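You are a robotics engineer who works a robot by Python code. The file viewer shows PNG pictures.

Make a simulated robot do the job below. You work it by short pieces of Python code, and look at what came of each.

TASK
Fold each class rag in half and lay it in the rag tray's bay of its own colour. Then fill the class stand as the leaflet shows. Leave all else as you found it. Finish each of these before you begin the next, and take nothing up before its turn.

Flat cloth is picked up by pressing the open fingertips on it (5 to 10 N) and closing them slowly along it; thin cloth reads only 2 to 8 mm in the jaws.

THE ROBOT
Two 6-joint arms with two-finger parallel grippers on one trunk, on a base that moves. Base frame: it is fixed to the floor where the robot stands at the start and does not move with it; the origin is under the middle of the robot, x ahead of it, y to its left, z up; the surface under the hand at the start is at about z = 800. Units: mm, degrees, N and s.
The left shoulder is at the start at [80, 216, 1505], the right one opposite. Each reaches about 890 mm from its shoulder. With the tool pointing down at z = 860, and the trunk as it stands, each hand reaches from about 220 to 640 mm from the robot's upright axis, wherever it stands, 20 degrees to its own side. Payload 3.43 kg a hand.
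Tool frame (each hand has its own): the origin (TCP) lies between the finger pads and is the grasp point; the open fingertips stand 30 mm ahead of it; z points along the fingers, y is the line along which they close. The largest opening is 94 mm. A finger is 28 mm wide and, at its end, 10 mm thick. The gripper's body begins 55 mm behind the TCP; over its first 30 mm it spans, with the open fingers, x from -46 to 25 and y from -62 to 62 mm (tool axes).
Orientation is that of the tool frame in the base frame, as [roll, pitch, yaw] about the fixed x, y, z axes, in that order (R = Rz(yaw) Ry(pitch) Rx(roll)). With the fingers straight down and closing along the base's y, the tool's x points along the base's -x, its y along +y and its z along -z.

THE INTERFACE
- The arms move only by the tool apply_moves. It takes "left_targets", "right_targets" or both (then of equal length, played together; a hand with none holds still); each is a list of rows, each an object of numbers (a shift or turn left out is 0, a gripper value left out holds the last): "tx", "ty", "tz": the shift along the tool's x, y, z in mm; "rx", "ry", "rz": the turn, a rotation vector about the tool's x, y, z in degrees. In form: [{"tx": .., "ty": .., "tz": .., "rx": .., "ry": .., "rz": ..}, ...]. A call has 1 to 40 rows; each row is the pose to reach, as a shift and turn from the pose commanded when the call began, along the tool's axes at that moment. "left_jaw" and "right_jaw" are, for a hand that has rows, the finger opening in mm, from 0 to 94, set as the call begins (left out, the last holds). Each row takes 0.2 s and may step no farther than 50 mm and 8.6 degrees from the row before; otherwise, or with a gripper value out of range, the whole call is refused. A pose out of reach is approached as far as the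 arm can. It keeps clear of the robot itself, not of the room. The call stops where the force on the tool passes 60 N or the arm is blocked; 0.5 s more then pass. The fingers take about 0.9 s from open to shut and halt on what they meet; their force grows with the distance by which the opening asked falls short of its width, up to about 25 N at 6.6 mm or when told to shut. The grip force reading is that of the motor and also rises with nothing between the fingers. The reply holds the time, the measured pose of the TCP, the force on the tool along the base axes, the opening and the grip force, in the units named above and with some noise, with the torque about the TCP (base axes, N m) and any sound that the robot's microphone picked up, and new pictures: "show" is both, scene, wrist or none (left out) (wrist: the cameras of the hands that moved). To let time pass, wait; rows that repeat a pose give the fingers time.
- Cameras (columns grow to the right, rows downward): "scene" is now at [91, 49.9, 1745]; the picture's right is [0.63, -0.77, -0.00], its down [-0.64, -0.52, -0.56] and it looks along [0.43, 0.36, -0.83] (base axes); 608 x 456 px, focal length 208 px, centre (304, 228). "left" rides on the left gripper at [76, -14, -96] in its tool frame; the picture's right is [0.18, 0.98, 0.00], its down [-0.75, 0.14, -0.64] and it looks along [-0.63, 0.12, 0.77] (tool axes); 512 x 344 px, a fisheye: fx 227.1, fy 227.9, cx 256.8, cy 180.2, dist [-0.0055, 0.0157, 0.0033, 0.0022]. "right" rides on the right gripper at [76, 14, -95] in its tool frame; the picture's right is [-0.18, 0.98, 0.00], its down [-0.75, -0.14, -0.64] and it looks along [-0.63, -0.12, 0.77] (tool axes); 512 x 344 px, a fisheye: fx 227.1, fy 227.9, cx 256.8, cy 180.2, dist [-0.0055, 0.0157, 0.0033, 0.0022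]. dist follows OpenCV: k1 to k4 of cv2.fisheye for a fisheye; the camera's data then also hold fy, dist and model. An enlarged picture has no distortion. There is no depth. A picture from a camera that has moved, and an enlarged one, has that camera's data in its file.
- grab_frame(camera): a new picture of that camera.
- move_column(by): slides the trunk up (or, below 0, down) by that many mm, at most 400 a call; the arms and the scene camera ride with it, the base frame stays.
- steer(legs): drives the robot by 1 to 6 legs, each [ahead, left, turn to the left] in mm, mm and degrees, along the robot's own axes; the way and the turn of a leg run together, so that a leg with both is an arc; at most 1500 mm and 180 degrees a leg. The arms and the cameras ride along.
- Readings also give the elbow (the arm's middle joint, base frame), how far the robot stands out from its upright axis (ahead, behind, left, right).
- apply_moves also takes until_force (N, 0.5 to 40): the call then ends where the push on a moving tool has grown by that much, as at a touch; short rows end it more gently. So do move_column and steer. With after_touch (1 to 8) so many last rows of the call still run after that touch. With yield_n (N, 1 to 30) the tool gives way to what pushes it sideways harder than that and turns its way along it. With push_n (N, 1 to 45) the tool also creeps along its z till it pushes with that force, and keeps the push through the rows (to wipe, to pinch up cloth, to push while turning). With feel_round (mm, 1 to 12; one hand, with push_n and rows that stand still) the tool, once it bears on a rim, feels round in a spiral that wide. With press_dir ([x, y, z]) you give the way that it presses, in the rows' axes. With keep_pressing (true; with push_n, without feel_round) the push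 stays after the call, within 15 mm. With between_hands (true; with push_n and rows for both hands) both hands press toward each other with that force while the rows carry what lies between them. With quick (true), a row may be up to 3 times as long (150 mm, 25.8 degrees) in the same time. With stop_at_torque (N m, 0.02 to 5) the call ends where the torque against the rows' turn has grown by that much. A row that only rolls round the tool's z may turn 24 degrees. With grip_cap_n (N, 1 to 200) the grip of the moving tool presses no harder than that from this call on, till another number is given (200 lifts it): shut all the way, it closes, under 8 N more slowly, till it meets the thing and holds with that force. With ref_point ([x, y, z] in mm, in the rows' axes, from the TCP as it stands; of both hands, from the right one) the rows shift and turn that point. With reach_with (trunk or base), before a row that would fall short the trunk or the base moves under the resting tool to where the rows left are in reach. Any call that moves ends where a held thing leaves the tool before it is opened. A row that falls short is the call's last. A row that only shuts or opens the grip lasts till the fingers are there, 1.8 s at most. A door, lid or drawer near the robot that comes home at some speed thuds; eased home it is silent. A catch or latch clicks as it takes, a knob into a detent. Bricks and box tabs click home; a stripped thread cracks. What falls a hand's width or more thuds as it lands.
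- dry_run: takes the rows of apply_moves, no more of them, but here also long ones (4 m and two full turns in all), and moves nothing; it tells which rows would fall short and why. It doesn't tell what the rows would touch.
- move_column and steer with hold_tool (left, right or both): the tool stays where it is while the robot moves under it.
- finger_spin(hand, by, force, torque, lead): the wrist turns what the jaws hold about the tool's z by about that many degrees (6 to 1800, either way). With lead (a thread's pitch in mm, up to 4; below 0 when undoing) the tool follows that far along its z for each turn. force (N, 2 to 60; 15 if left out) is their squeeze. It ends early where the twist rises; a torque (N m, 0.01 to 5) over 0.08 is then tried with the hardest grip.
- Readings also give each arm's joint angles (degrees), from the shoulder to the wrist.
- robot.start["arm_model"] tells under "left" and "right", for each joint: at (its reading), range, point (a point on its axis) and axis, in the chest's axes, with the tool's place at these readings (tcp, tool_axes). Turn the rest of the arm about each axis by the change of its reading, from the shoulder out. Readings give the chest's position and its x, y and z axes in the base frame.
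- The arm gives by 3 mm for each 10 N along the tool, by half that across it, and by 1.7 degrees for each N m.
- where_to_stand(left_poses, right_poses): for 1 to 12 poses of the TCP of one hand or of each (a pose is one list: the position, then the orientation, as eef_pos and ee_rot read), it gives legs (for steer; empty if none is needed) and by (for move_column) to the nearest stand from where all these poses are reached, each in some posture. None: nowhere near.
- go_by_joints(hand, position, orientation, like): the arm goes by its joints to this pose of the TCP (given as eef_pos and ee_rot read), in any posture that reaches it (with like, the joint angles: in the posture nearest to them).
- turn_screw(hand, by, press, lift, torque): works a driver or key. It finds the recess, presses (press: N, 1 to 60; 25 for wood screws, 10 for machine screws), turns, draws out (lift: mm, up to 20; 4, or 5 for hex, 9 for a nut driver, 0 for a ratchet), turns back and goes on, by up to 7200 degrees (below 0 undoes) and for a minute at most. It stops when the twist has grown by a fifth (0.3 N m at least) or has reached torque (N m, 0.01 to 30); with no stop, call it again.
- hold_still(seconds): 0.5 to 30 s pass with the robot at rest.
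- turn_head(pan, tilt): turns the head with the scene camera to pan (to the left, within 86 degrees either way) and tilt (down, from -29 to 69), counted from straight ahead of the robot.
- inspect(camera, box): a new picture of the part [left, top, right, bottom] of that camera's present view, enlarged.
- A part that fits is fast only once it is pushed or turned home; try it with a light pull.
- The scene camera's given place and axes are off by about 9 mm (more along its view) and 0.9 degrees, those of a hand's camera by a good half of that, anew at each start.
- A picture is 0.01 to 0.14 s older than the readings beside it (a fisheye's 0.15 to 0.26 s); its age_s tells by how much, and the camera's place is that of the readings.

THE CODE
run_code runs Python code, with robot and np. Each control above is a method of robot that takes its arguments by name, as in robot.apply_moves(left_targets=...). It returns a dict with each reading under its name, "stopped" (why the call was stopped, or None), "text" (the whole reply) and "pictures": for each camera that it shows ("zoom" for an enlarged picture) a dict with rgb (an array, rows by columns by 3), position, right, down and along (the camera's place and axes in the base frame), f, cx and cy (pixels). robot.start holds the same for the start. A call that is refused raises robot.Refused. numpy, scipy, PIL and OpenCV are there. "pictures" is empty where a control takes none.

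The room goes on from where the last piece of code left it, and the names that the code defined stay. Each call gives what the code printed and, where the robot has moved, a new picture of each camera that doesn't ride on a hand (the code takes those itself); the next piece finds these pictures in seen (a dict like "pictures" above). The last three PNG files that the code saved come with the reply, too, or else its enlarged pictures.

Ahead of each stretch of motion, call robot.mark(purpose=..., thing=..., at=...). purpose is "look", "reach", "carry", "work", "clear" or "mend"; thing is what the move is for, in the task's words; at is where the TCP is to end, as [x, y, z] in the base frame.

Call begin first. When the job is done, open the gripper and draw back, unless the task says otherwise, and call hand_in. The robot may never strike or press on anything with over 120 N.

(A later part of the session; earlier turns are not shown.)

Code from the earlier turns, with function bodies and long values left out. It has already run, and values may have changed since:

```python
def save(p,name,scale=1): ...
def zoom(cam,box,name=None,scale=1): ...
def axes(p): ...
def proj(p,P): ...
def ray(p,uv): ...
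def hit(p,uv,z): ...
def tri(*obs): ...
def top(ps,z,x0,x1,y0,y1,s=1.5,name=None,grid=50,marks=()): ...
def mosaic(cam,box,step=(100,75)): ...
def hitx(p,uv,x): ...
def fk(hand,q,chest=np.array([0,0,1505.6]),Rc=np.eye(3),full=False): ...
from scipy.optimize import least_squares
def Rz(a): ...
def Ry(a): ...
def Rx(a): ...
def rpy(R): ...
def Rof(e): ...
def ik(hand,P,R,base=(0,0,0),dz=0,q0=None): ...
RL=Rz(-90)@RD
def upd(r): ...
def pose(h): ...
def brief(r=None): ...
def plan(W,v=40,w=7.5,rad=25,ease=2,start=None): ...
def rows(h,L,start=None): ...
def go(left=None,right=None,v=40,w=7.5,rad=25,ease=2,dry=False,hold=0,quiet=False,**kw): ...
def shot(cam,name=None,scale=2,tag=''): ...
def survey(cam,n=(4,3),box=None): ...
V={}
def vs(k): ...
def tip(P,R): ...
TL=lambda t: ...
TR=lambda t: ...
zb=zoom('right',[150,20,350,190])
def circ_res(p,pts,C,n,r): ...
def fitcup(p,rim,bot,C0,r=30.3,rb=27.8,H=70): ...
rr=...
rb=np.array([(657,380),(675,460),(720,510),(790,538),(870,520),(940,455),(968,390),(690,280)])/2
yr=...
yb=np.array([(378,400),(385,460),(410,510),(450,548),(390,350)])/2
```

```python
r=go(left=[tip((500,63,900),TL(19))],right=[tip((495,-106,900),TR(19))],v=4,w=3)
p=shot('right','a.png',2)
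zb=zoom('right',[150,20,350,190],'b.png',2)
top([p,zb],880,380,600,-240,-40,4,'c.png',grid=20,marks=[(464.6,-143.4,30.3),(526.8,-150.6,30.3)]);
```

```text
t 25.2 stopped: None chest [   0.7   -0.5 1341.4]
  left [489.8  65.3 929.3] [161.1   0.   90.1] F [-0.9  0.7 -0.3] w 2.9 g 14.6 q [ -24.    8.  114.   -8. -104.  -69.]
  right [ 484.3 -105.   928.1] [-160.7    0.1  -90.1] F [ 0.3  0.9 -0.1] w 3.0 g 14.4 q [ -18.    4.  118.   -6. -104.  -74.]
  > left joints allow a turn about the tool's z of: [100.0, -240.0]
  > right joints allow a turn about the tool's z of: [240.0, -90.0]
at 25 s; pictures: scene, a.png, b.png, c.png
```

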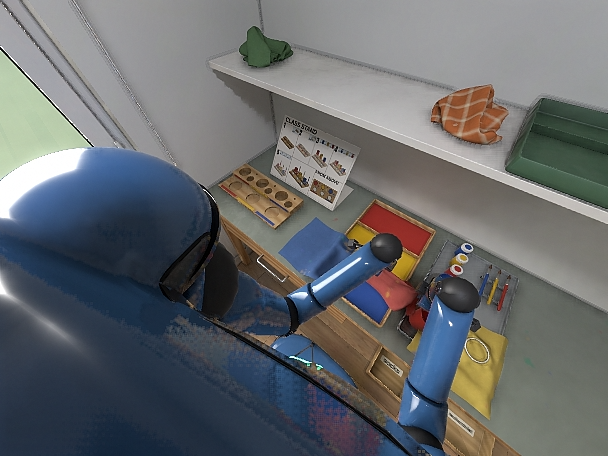

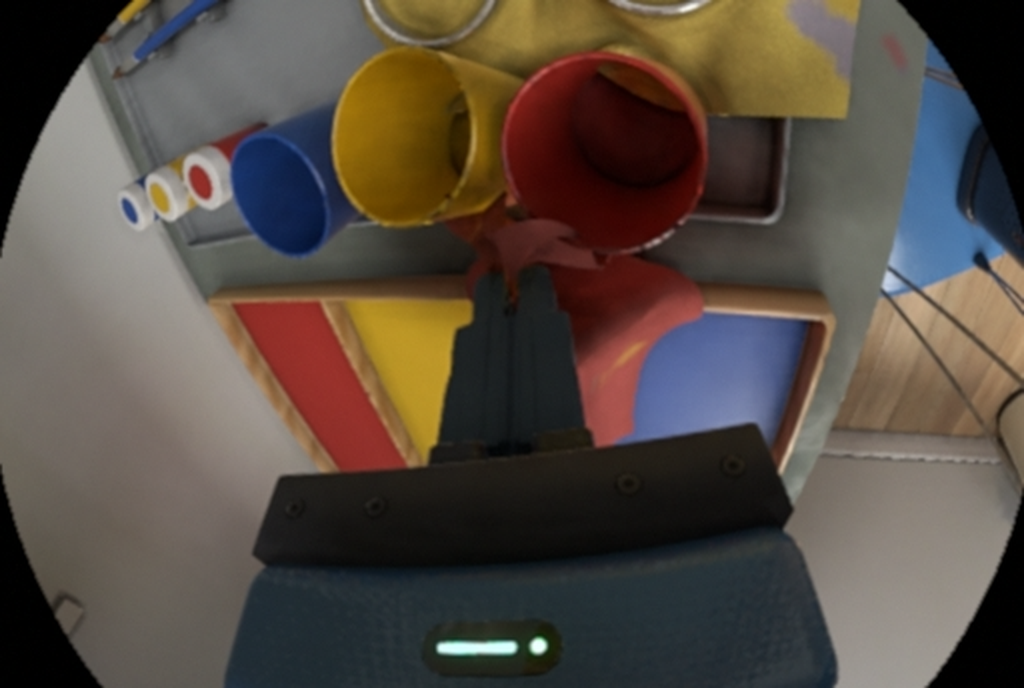

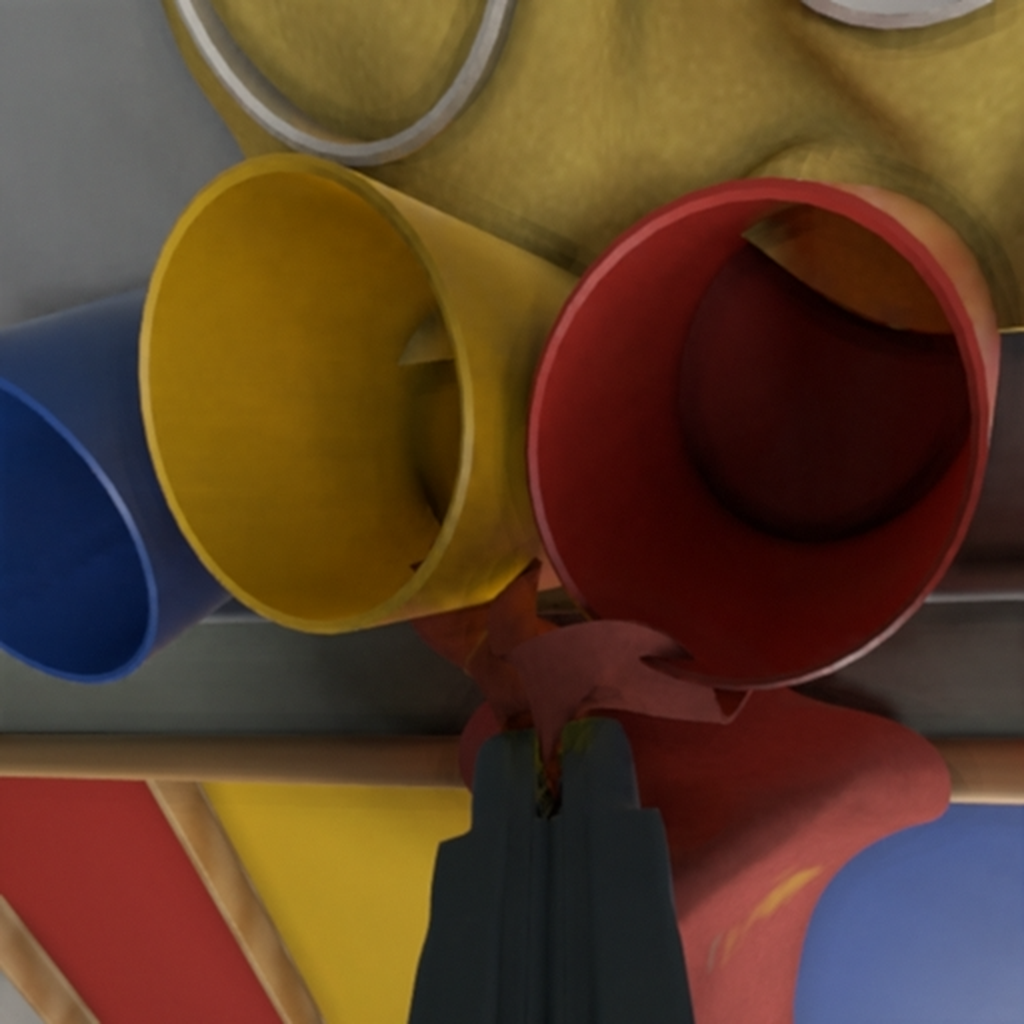

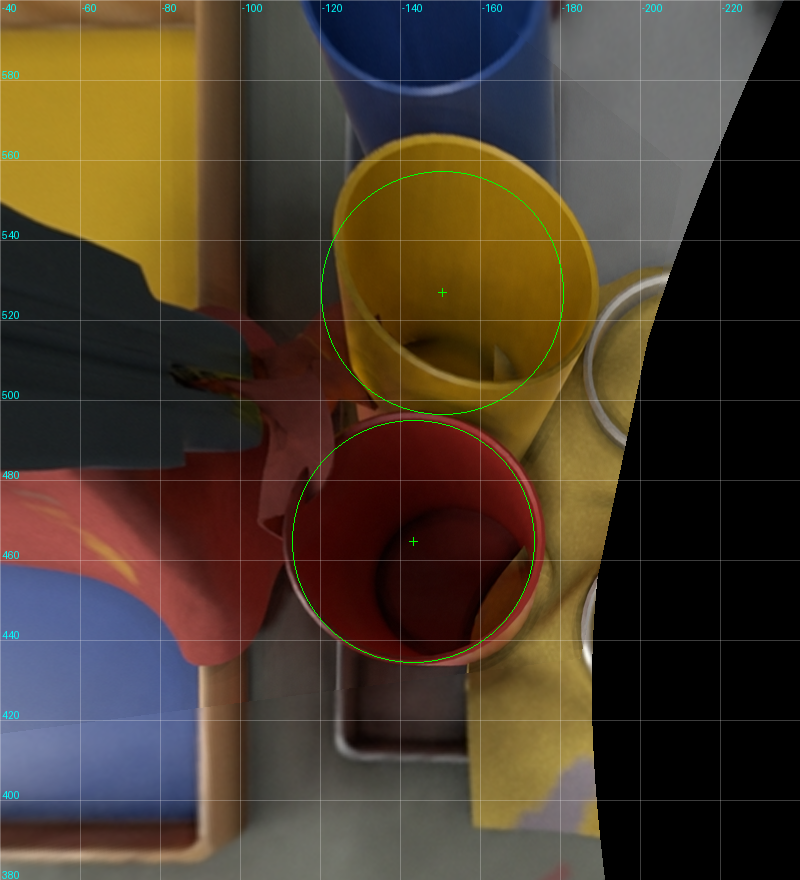

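```python
yr=np.array([(139,360),(148,280),(185,205),(240,162),(295,153),(360,175),(420,240),(460,330),(474,420),(465,510),(430,585),(380,622),(330,634),(270,618),(205,560),(158,465)])/2
yb=np.array([(412,400),(415,450),(425,490),(440,520),(420,330)])/2
C,tl,e=fitcup(zb,yr,yb,[530,-150,880]); print(C,tl,e)
n=np.r_[np.radians(tl),1];n/=np.linalg.norm(n)
def oncyl(p,uv,C,n,r,far=True):
    d=ray(p,uv);o=p['position']-C; dp=d-(d@n)*n; op=o-(o@n)*n
    t=np.roots([dp@dp,2*dp@op,op@op-r*r]).real; t=t.max() if far else t.min(); X=p['position']+t*d
    return X,(X-C)@n
print(oncyl(zb,(413/2,567/2),C,n,28), oncyl(zb,(535/2,563/2),C,n,30.3,False), oncyl(zb,(412/2,620/2),C,n,30.3,False))
zoom('right',[200,80,310,160],'a.png',2);zoom('scene',[370,270,450,345],'b.png',1.6);
```

```text
[ 526.8 -160.6  890.5] [  5.1 -15.7] 1.2329277022140097
(array([ 536.7, -125.3,  854.3]), np.float64(-43.24026572175676)) (array([ 506.1, -127.6,  863.2]), np.float64(-36.72745402587569)) (array([ 519.6, -128.2,  887.1]), np.float64(-12.395274079410799))
at 25 s; pictures: a.png, b.png
```

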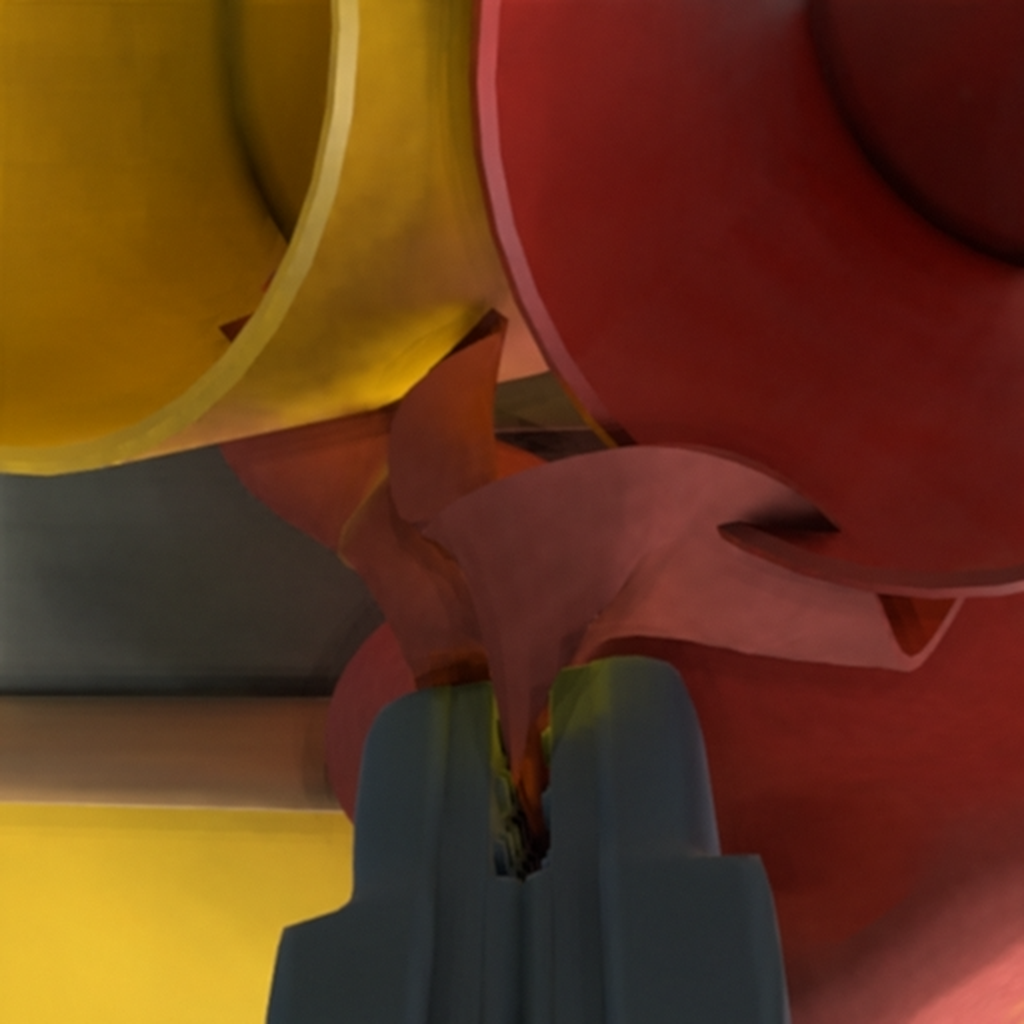

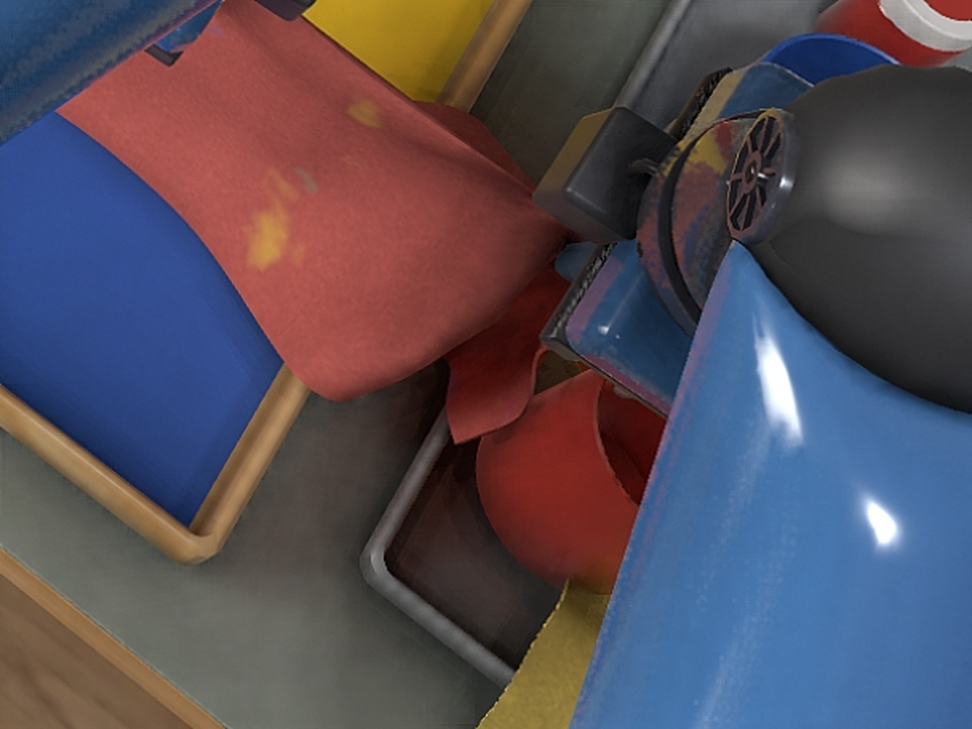

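```python
r=go(left=[tip((527,46,904),TL(19))],right=[tip((522,-123,904),TR(19))],v=4,w=3)
p=shot('right','a.png',2)
zb=zoom('right',[150,20,350,190],'b.png',2)
top([p,zb],880,380,600,-240,-40,4,'c.png',grid=20,marks=[(464.6,-143.4,30.3),(526.8,-150.6,30.3)]);
```

```text
t 28.0 stopped: None chest [   0.5   -0.6 1341.4]
  left [517.2  43.2 932.7] [161.1   0.   90.1] F [-0.3 -0.5 -1. ] w 2.9 g 15.3 q [ -25.   13.  108.   -8. -103.  -68.]
  right [ 511.8 -125.   931.8] [-160.7    0.1  -90.1] F [ 0.5 -0.7 -0.5] w 3.0 g 14.1 q [ -14.    8.  114.   -5. -104.  -78.]
  > left joints allow a turn about the tool's z of: [100.0, -240.0]
  > right joints allow a turn about the tool's z of: [250.0, -90.0]
at 28 s; pictures: scene, a.png, b.png, c.png
```

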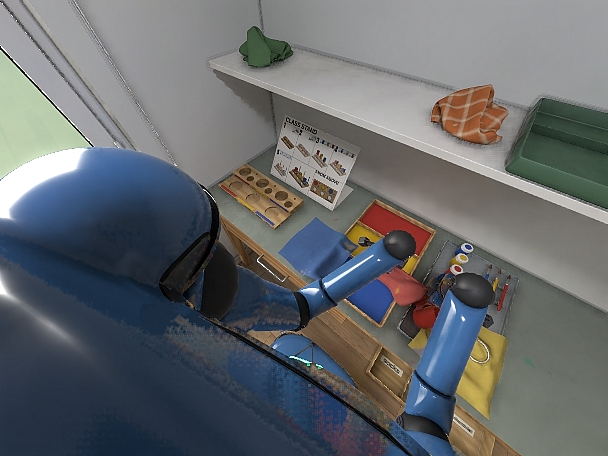

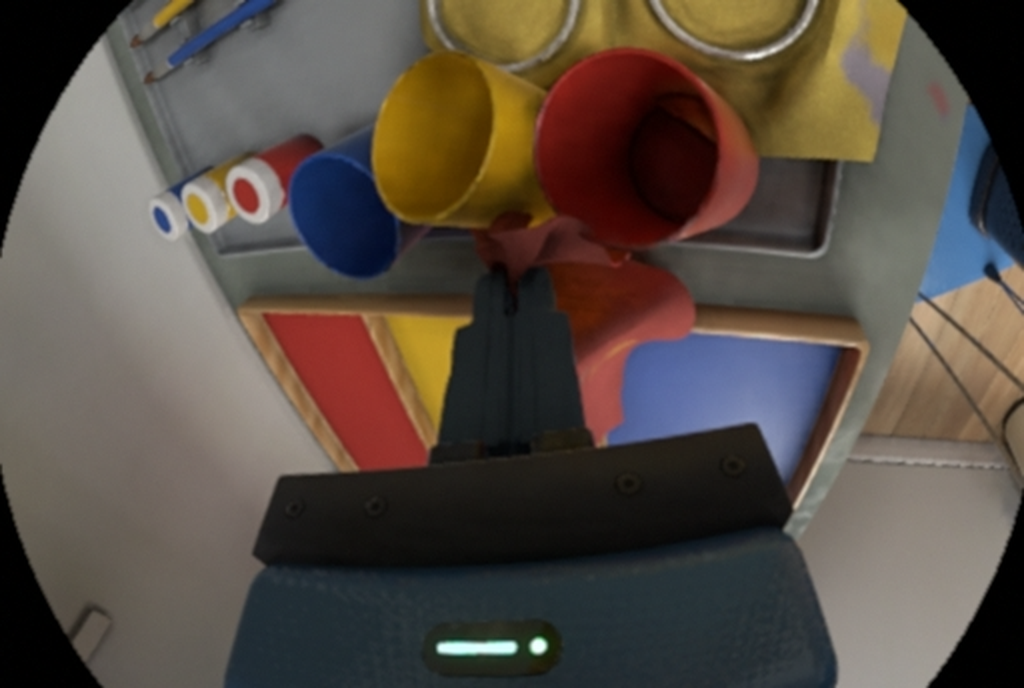

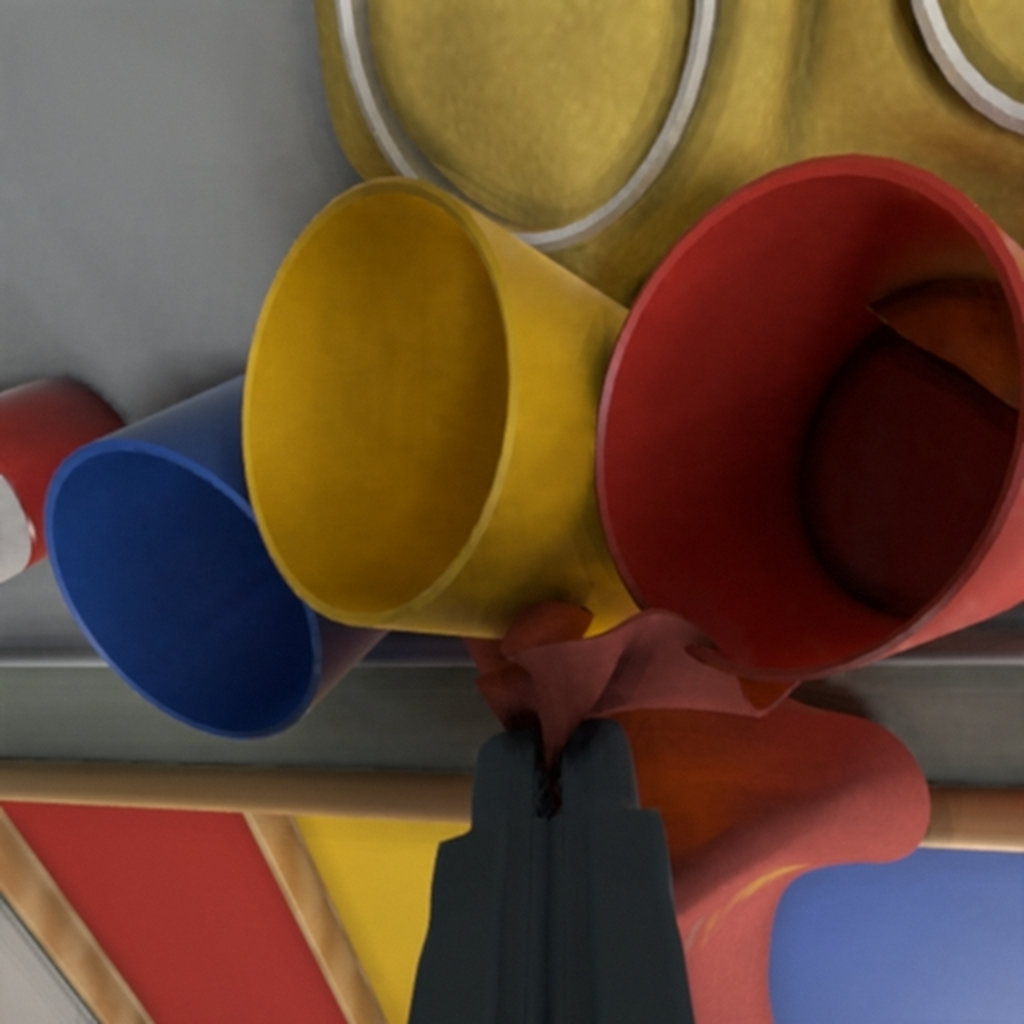

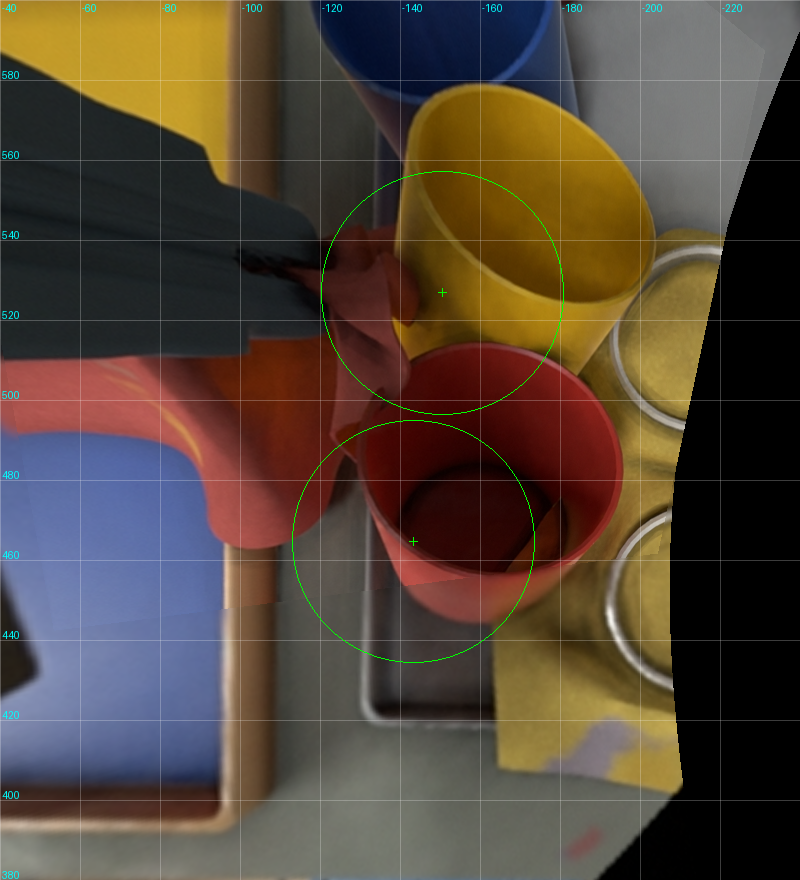

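```python
r=go(left=[tip((500,62,902),TL(19)),tip((493,66,908),TL(19))],right=[tip((495,-105,902),TR(19)),tip((488,-101,908),TR(19))],v=5,w=3,rad=4)
p=shot('right','a.png',2)
zb=zoom('right',[150,20,350,190],'b.png',2)
top([p,zb],880,380,600,-240,-40,4,'c.png',grid=20,marks=[(464.6,-143.4,30.3),(526.8,-150.6,30.3)]);
```

```text
t 30.5 stopped: None chest [   0.5   -0.6 1341.4]
  left [483.5  67.3 934.5] [161.1   0.   90.1] F [ 0.2 -0.8 -0.1] w 2.9 g 14.8 q [ -24.    7.  116.   -8. -106.  -70.]
  right [ 478.4 -100.7  936.4] [-161.2   -0.2  -90.3] F [ 0.3  0.9 -0.8] w 3.0 g 13.7 q [ -19.    5.  119.   -7. -106.  -74.]
  > left joints allow a turn about the tool's z of: [100.0, -240.0]
  > right joints allow a turn about the tool's z of: [240.0, -90.0]
at 31 s; pictures: scene, a.png, b.png, c.png
```

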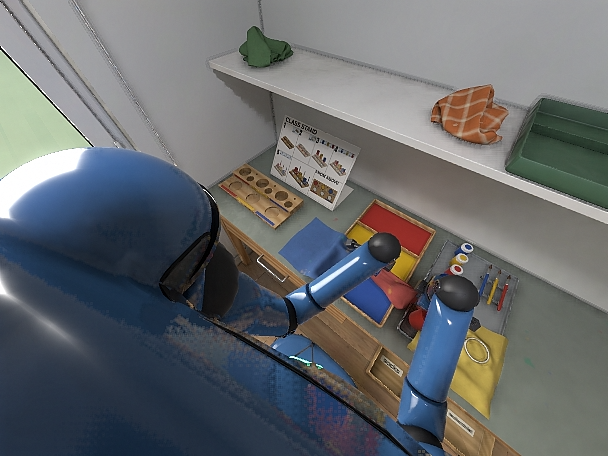

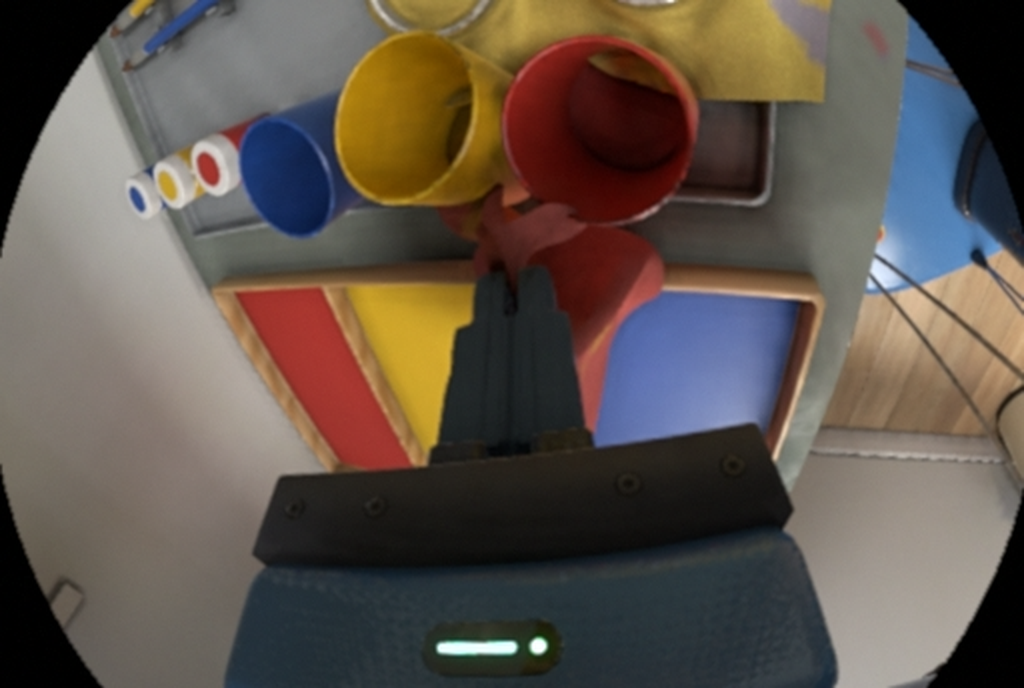

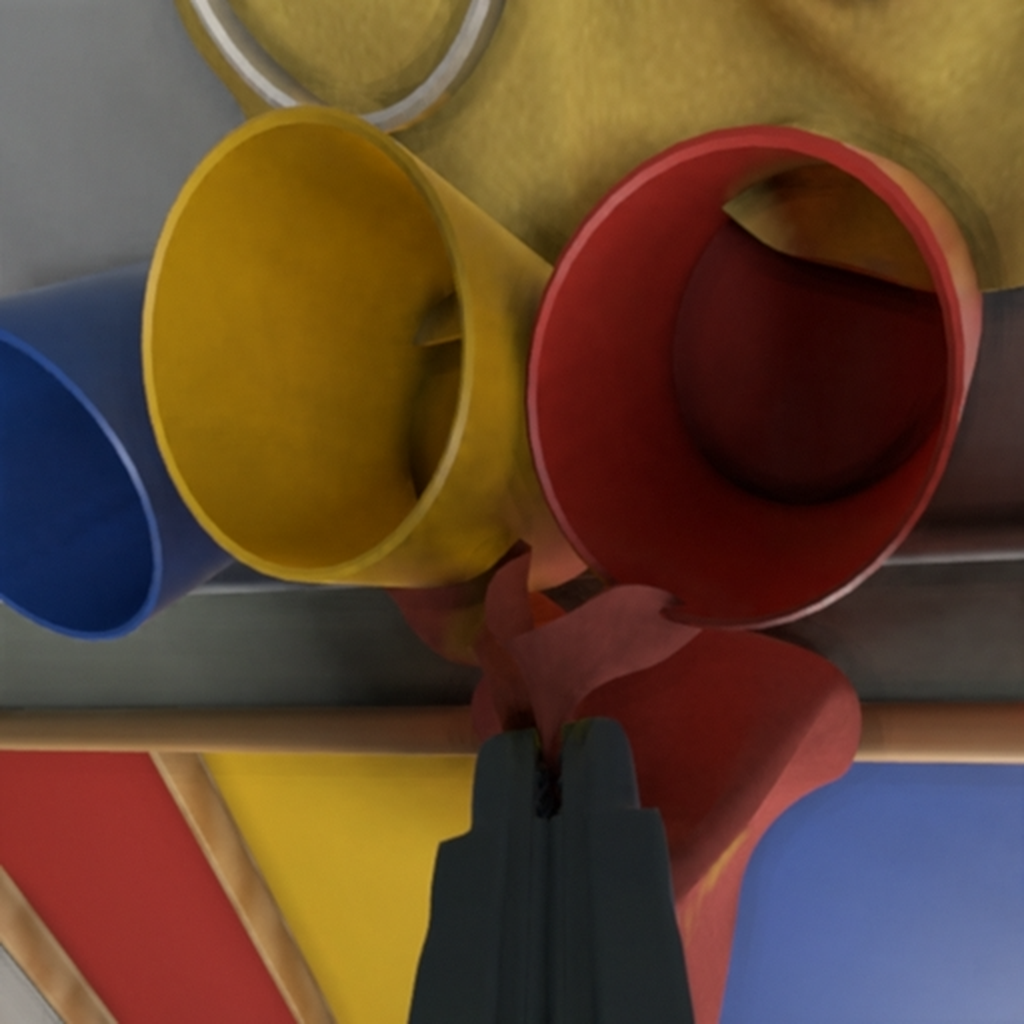

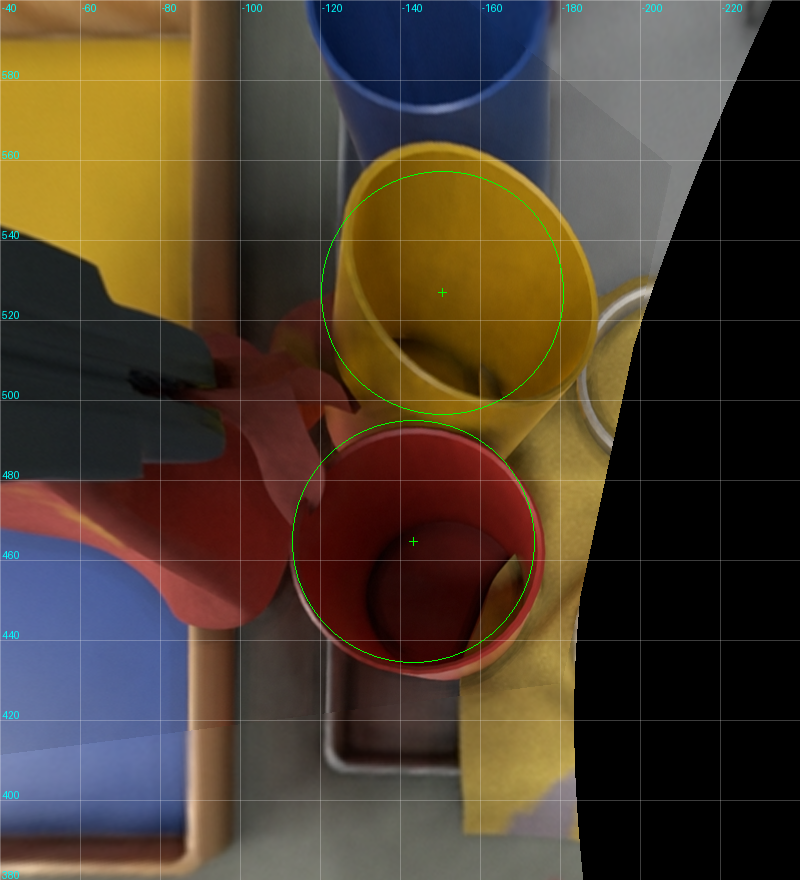

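```python
r=go(left=[tip((493,76,911),TL(19))],right=[tip((488,-91,911),TR(19))],v=4,w=3)
p=shot('right','a.png',2)
zb=zoom('right',[150,0,350,170],'b.png',2)
zoom('scene',[340,255,460,350],'c.png',1.6);
```

```text
t 31.9 stopped: None chest [   0.6   -0.8 1341.4]
  left [484.   75.8 939.9] [160.8  -0.3  89.5] F [-0.1 -0.6  0.2] w 2.9 g 14.9 q [ -23.    7.  117.   -8. -106.  -71.]
  right [478.8 -90.8 940.2] [-161.3   -0.2  -89.8] F [ 0.5 -0.5 -0.7] w 3.0 g 14.1 q [ -21.    6.  119.   -7. -107.  -73.]
  > left joints allow a turn about the tool's z of: [100.0, -240.0]
  > right joints allow a turn about the tool's z of: [240.0, -100.0]
at 32 s; pictures: scene, a.png, b.png, c.png
```

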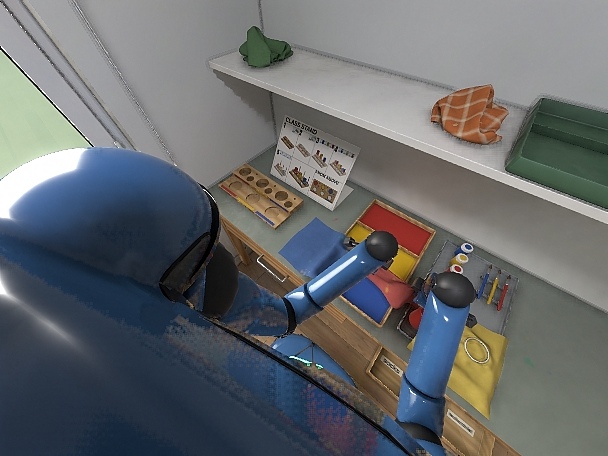

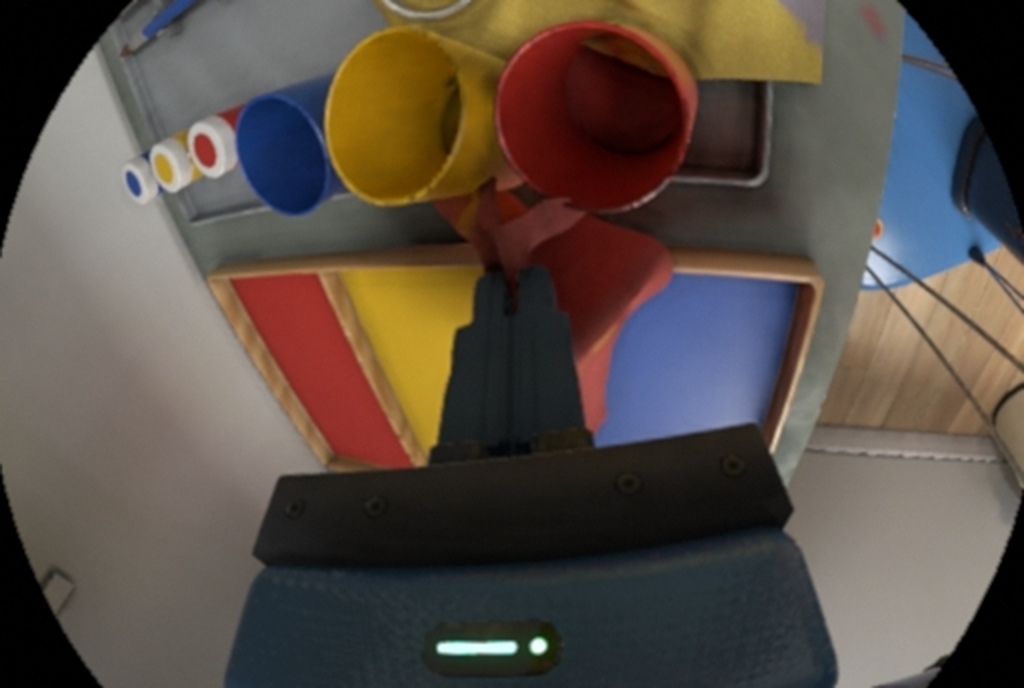

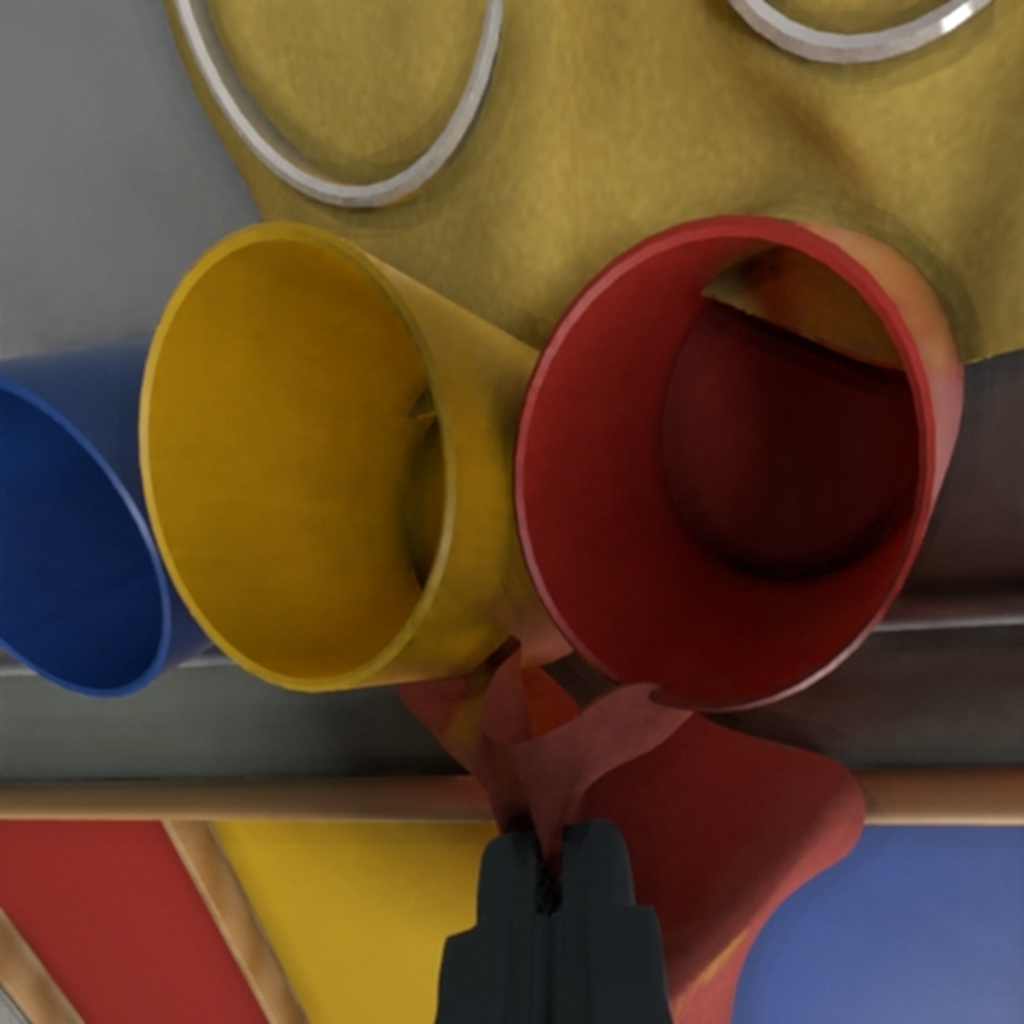

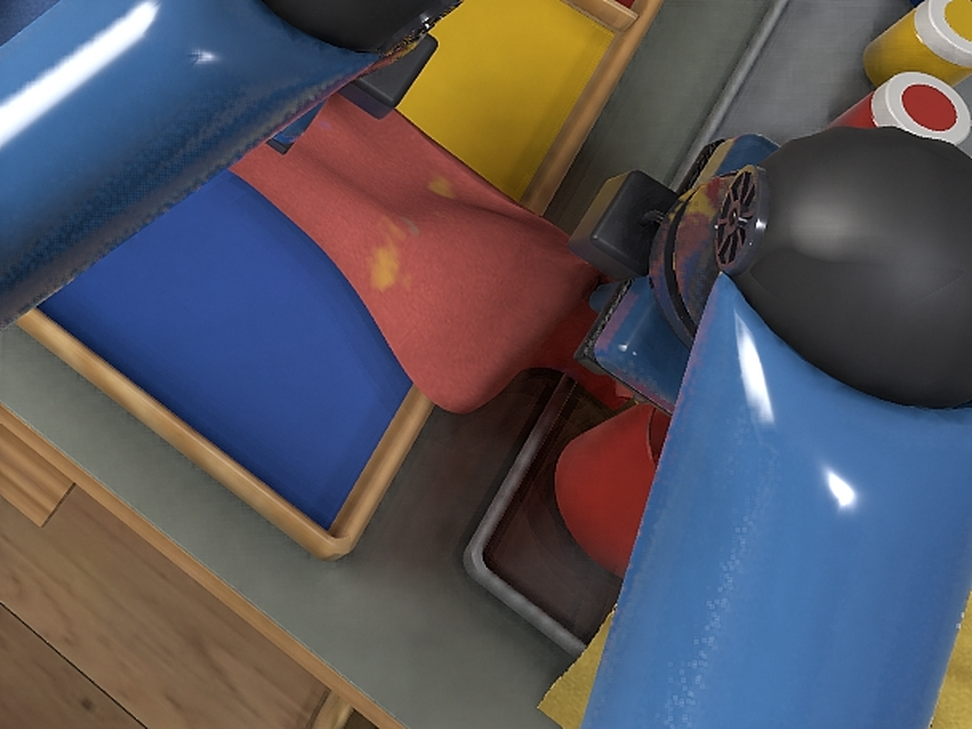

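```python
p=shot('left','a.png',2)
zoom('left',[170,40,350,200],'b.png',1.6);
```

```text
at 32 s; pictures: a.png, b.png
```

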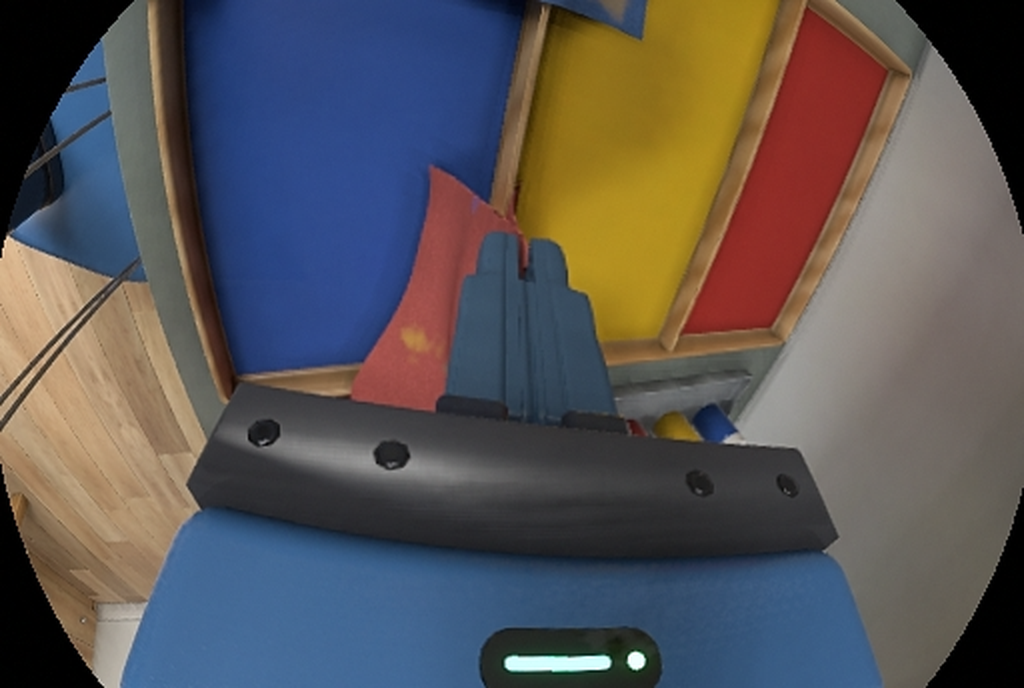

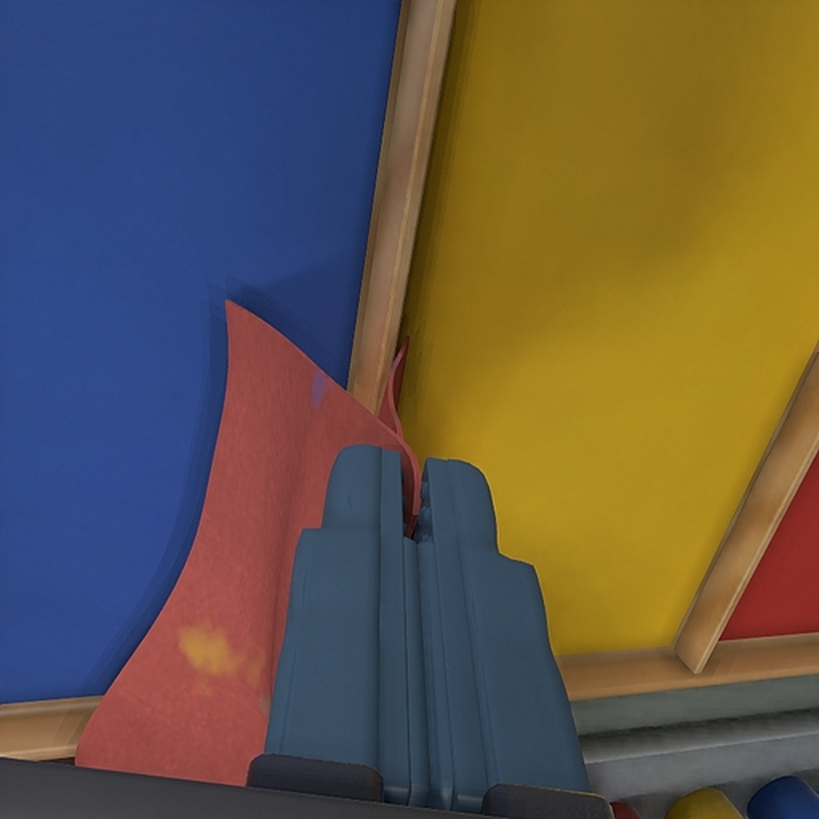

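```python
robot.mark(purpose='mend',thing='red class rag',at=[490,56,850])
Lp=[tip((450,66,914),TL(22)),tip((405,46,908),TL(22)),tip((440,62,868),TL(12)),tip((491,57,818),TL(0))]
Rp=[tip((490,-94,898),TR(19)),tip((491,-96,888),TR(19)),tip((491,-96,886),TR(19)),tip((491,-96,886),TR(19))]
go(left=Lp,right=Rp,v=14,w=4,rad=12,dry=True)
r=go(left=Lp,right=Rp,v=14,w=4,rad=12)
p=shot('left','a.png',2)
zb=zoom('right',[130,0,370,190],'b.png',2)
zoom('scene',[320,245,460,350],'c.png',1.6);
```

```text
dry 19 rows: every row is in reach
t 36.2 stopped: None chest [   0.5   -0.6 1341.4]
  left [491.5  55.8 849.1] [-179.8    0.3   90.2] F [ 0.6 -0.9  1.1] w 2.9 g 14.7 q [ -21.   14.   92.    0. -106.  -69.]
  right [481.6 -95.3 914.1] [-161.     0.1  -89.7] F [-0.4  1.5 -1.2] w 3.0 g 14.0 q [ -20.    4.  116.   -6. -102.  -73.]
  > left joints allow a turn about the tool's z of: [100.0, -240.0]
  > right joints allow a turn about the tool's z of: [240.0, -100.0]
at 36 s; pictures: scene, a.png, b.png, c.png
```

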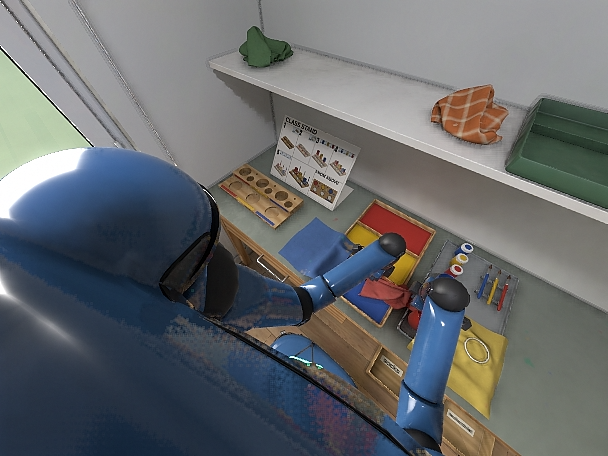

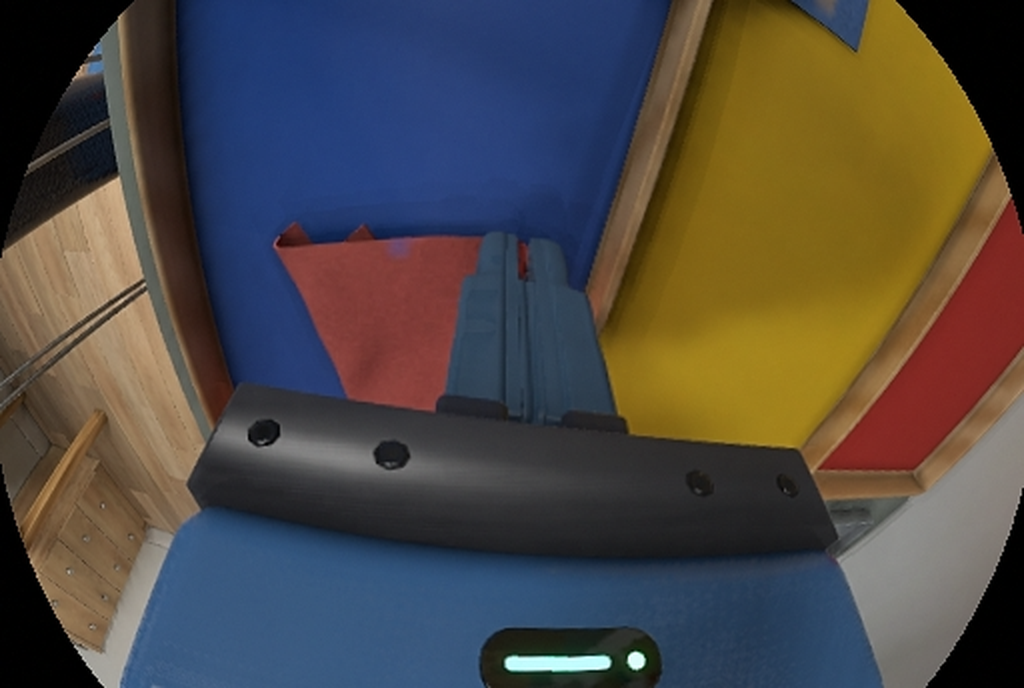

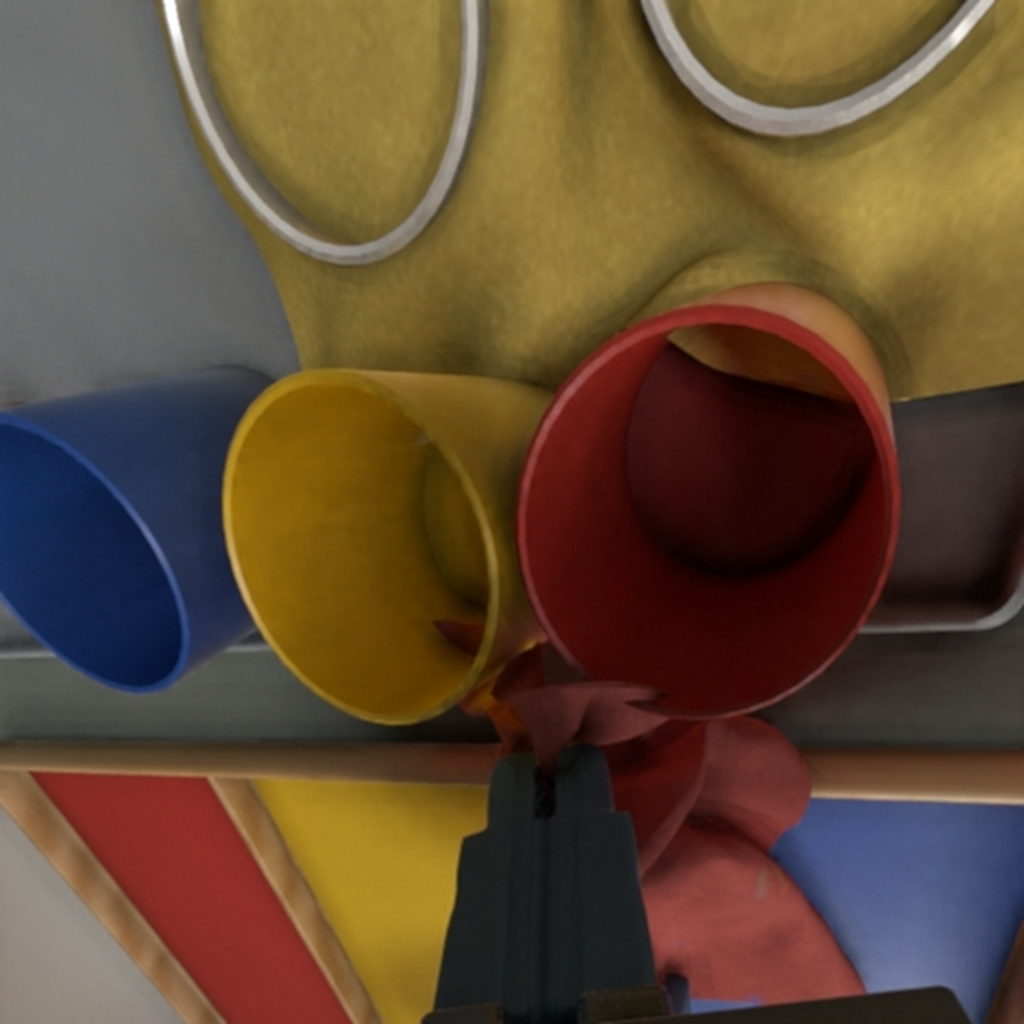

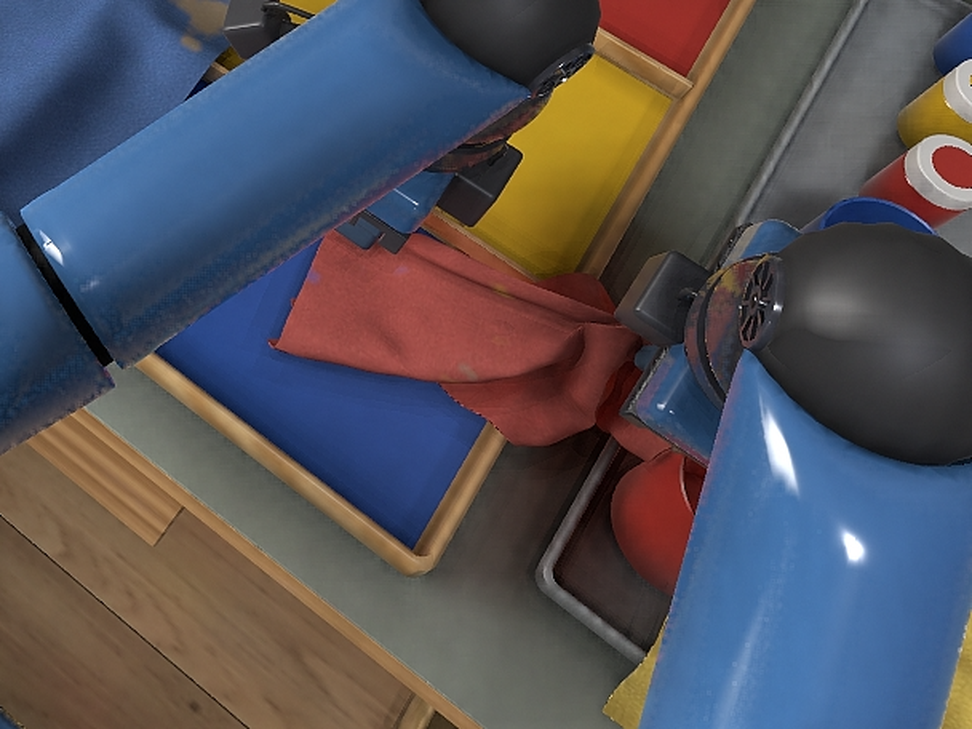

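```python
rr=np.array([(518,510),(535,430),(590,355),(660,313),(725,305),(790,325),(860,385),(895,460),(897,540),(868,620),(810,682),(750,712),(690,718),(575,665),(530,590)])/2
rb=np.array([(627,440),(637,500),(680,555),(735,574),(800,555),(850,500),(866,450),(645,370)])/2
yr=np.array([(223,500),(235,440),(275,385),(325,368),(385,385),(450,450),(490,530),(499,600),(485,670),(445,712),(400,724),(340,705),(275,645),(235,570)])/2
yb=np.array([(424,510),(435,560),(460,590),(485,604),(428,470)])/2
print(fitcup(zb,rr,rb,[465,-140,880]),fitcup(zb,yr,yb,[530,-140,880]))
top([zb],881,400,600,-220,-60,4,'c.png',grid=20)
def tipd(P,R): return tip(P,R)
for phiL,phiR,tR in [(65,35,10),(55,40,10),(45,45,5)]:
    RLs=Rx(-phiL)@RL; RRs=Rx(phiR)@TR(tR)
    print(phiL,phiR,RLs[:,2],RRs[:,2])
    for zR in (886,945):
        a=tip((496,-122,894),RLs); b=tip((491,-96,zR),RRs)
        print(ik('left',*a,dz=-164)[:2],ik('right',*b,dz=-164)[:2])
        rr_=robot.dry_run(left_targets=rows('left',[tip((496,-40,930),RLs),a]),right_targets=rows('right',[b,b])); print(rr_['text'])
```

```text
(array([ 458.7, -138.8,  880.6]), array([-0. ,  1.4]), np.float64(1.0837268371464504)) (array([ 521. , -142.1,  884.3]), array([ 3.2, -6.4]), np.float64(1.456604437786531))
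65 35 [ 0.  -0.9 -0.4] [ 0.2  0.6 -0.8]
(array([-16.7,  12.5,   0. ,  83.6,  62.7, -77.7, -77.1]), 3.3381201197761926e-13) (array([   2. ,    4.4,    0. ,  109. ,   35.5, -100.4,  -78.2]), 2.7158679149062737e-13)
every row is in reach
(array([-16.7,  12.5,   0. ,  83.6,  62.7, -77.7, -77.1]), 3.3381201197761926e-13) (array([   2. ,    7.9,    0. ,  116. ,   37.1, -108.8,  -71.8]), 3.0486312046175174e-13)
every row is in reach
55 40 [ 0.  -0.8 -0.6] [ 0.2  0.6 -0.8]
(array([-19.2,  13.8,   0. ,  88.2,  51.4, -81.7, -69. ]), 3.107721092888089e-13) (array([  4.5,   4. ,   0. , 107.2,  40.8, -99.1, -79.7]), 1.7626039122668274e-13)
every row is in reach
(array([-19.2,  13.8,   0. ,  88.2,  51.4, -81.7, -69. ]), 3.107721092888089e-13) (array([   4.5,    7.2,    0. ,  114.5,   42.4, -106.9,  -72.6]), 2.69400846374489e-12)
every row is in reach
45 45 [ 0.  -0.7 -0.7] [ 0.1  0.7 -0.7]
(array([-22.4,  16. ,   0. ,  90.8,  40.9, -87. , -62.4]), 1.860226743333486e-13) (array([   6.7,    6.9,    0. ,  101.4,   46.7, -102.6,  -81.5]), 1.9119249117882079e-13)
every row is in reach
(array([-22.4,  16. ,   0. ,  90.8,  40.9, -87. , -62.4]), 1.860226743333486e-13) (array([   6.7,    9.6,    0. ,  109. ,   48.8, -109.5,  -73.6]), 4.908771922693017e-13)
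every row is in reach
at 36 s; pictures: scene, c.png
```

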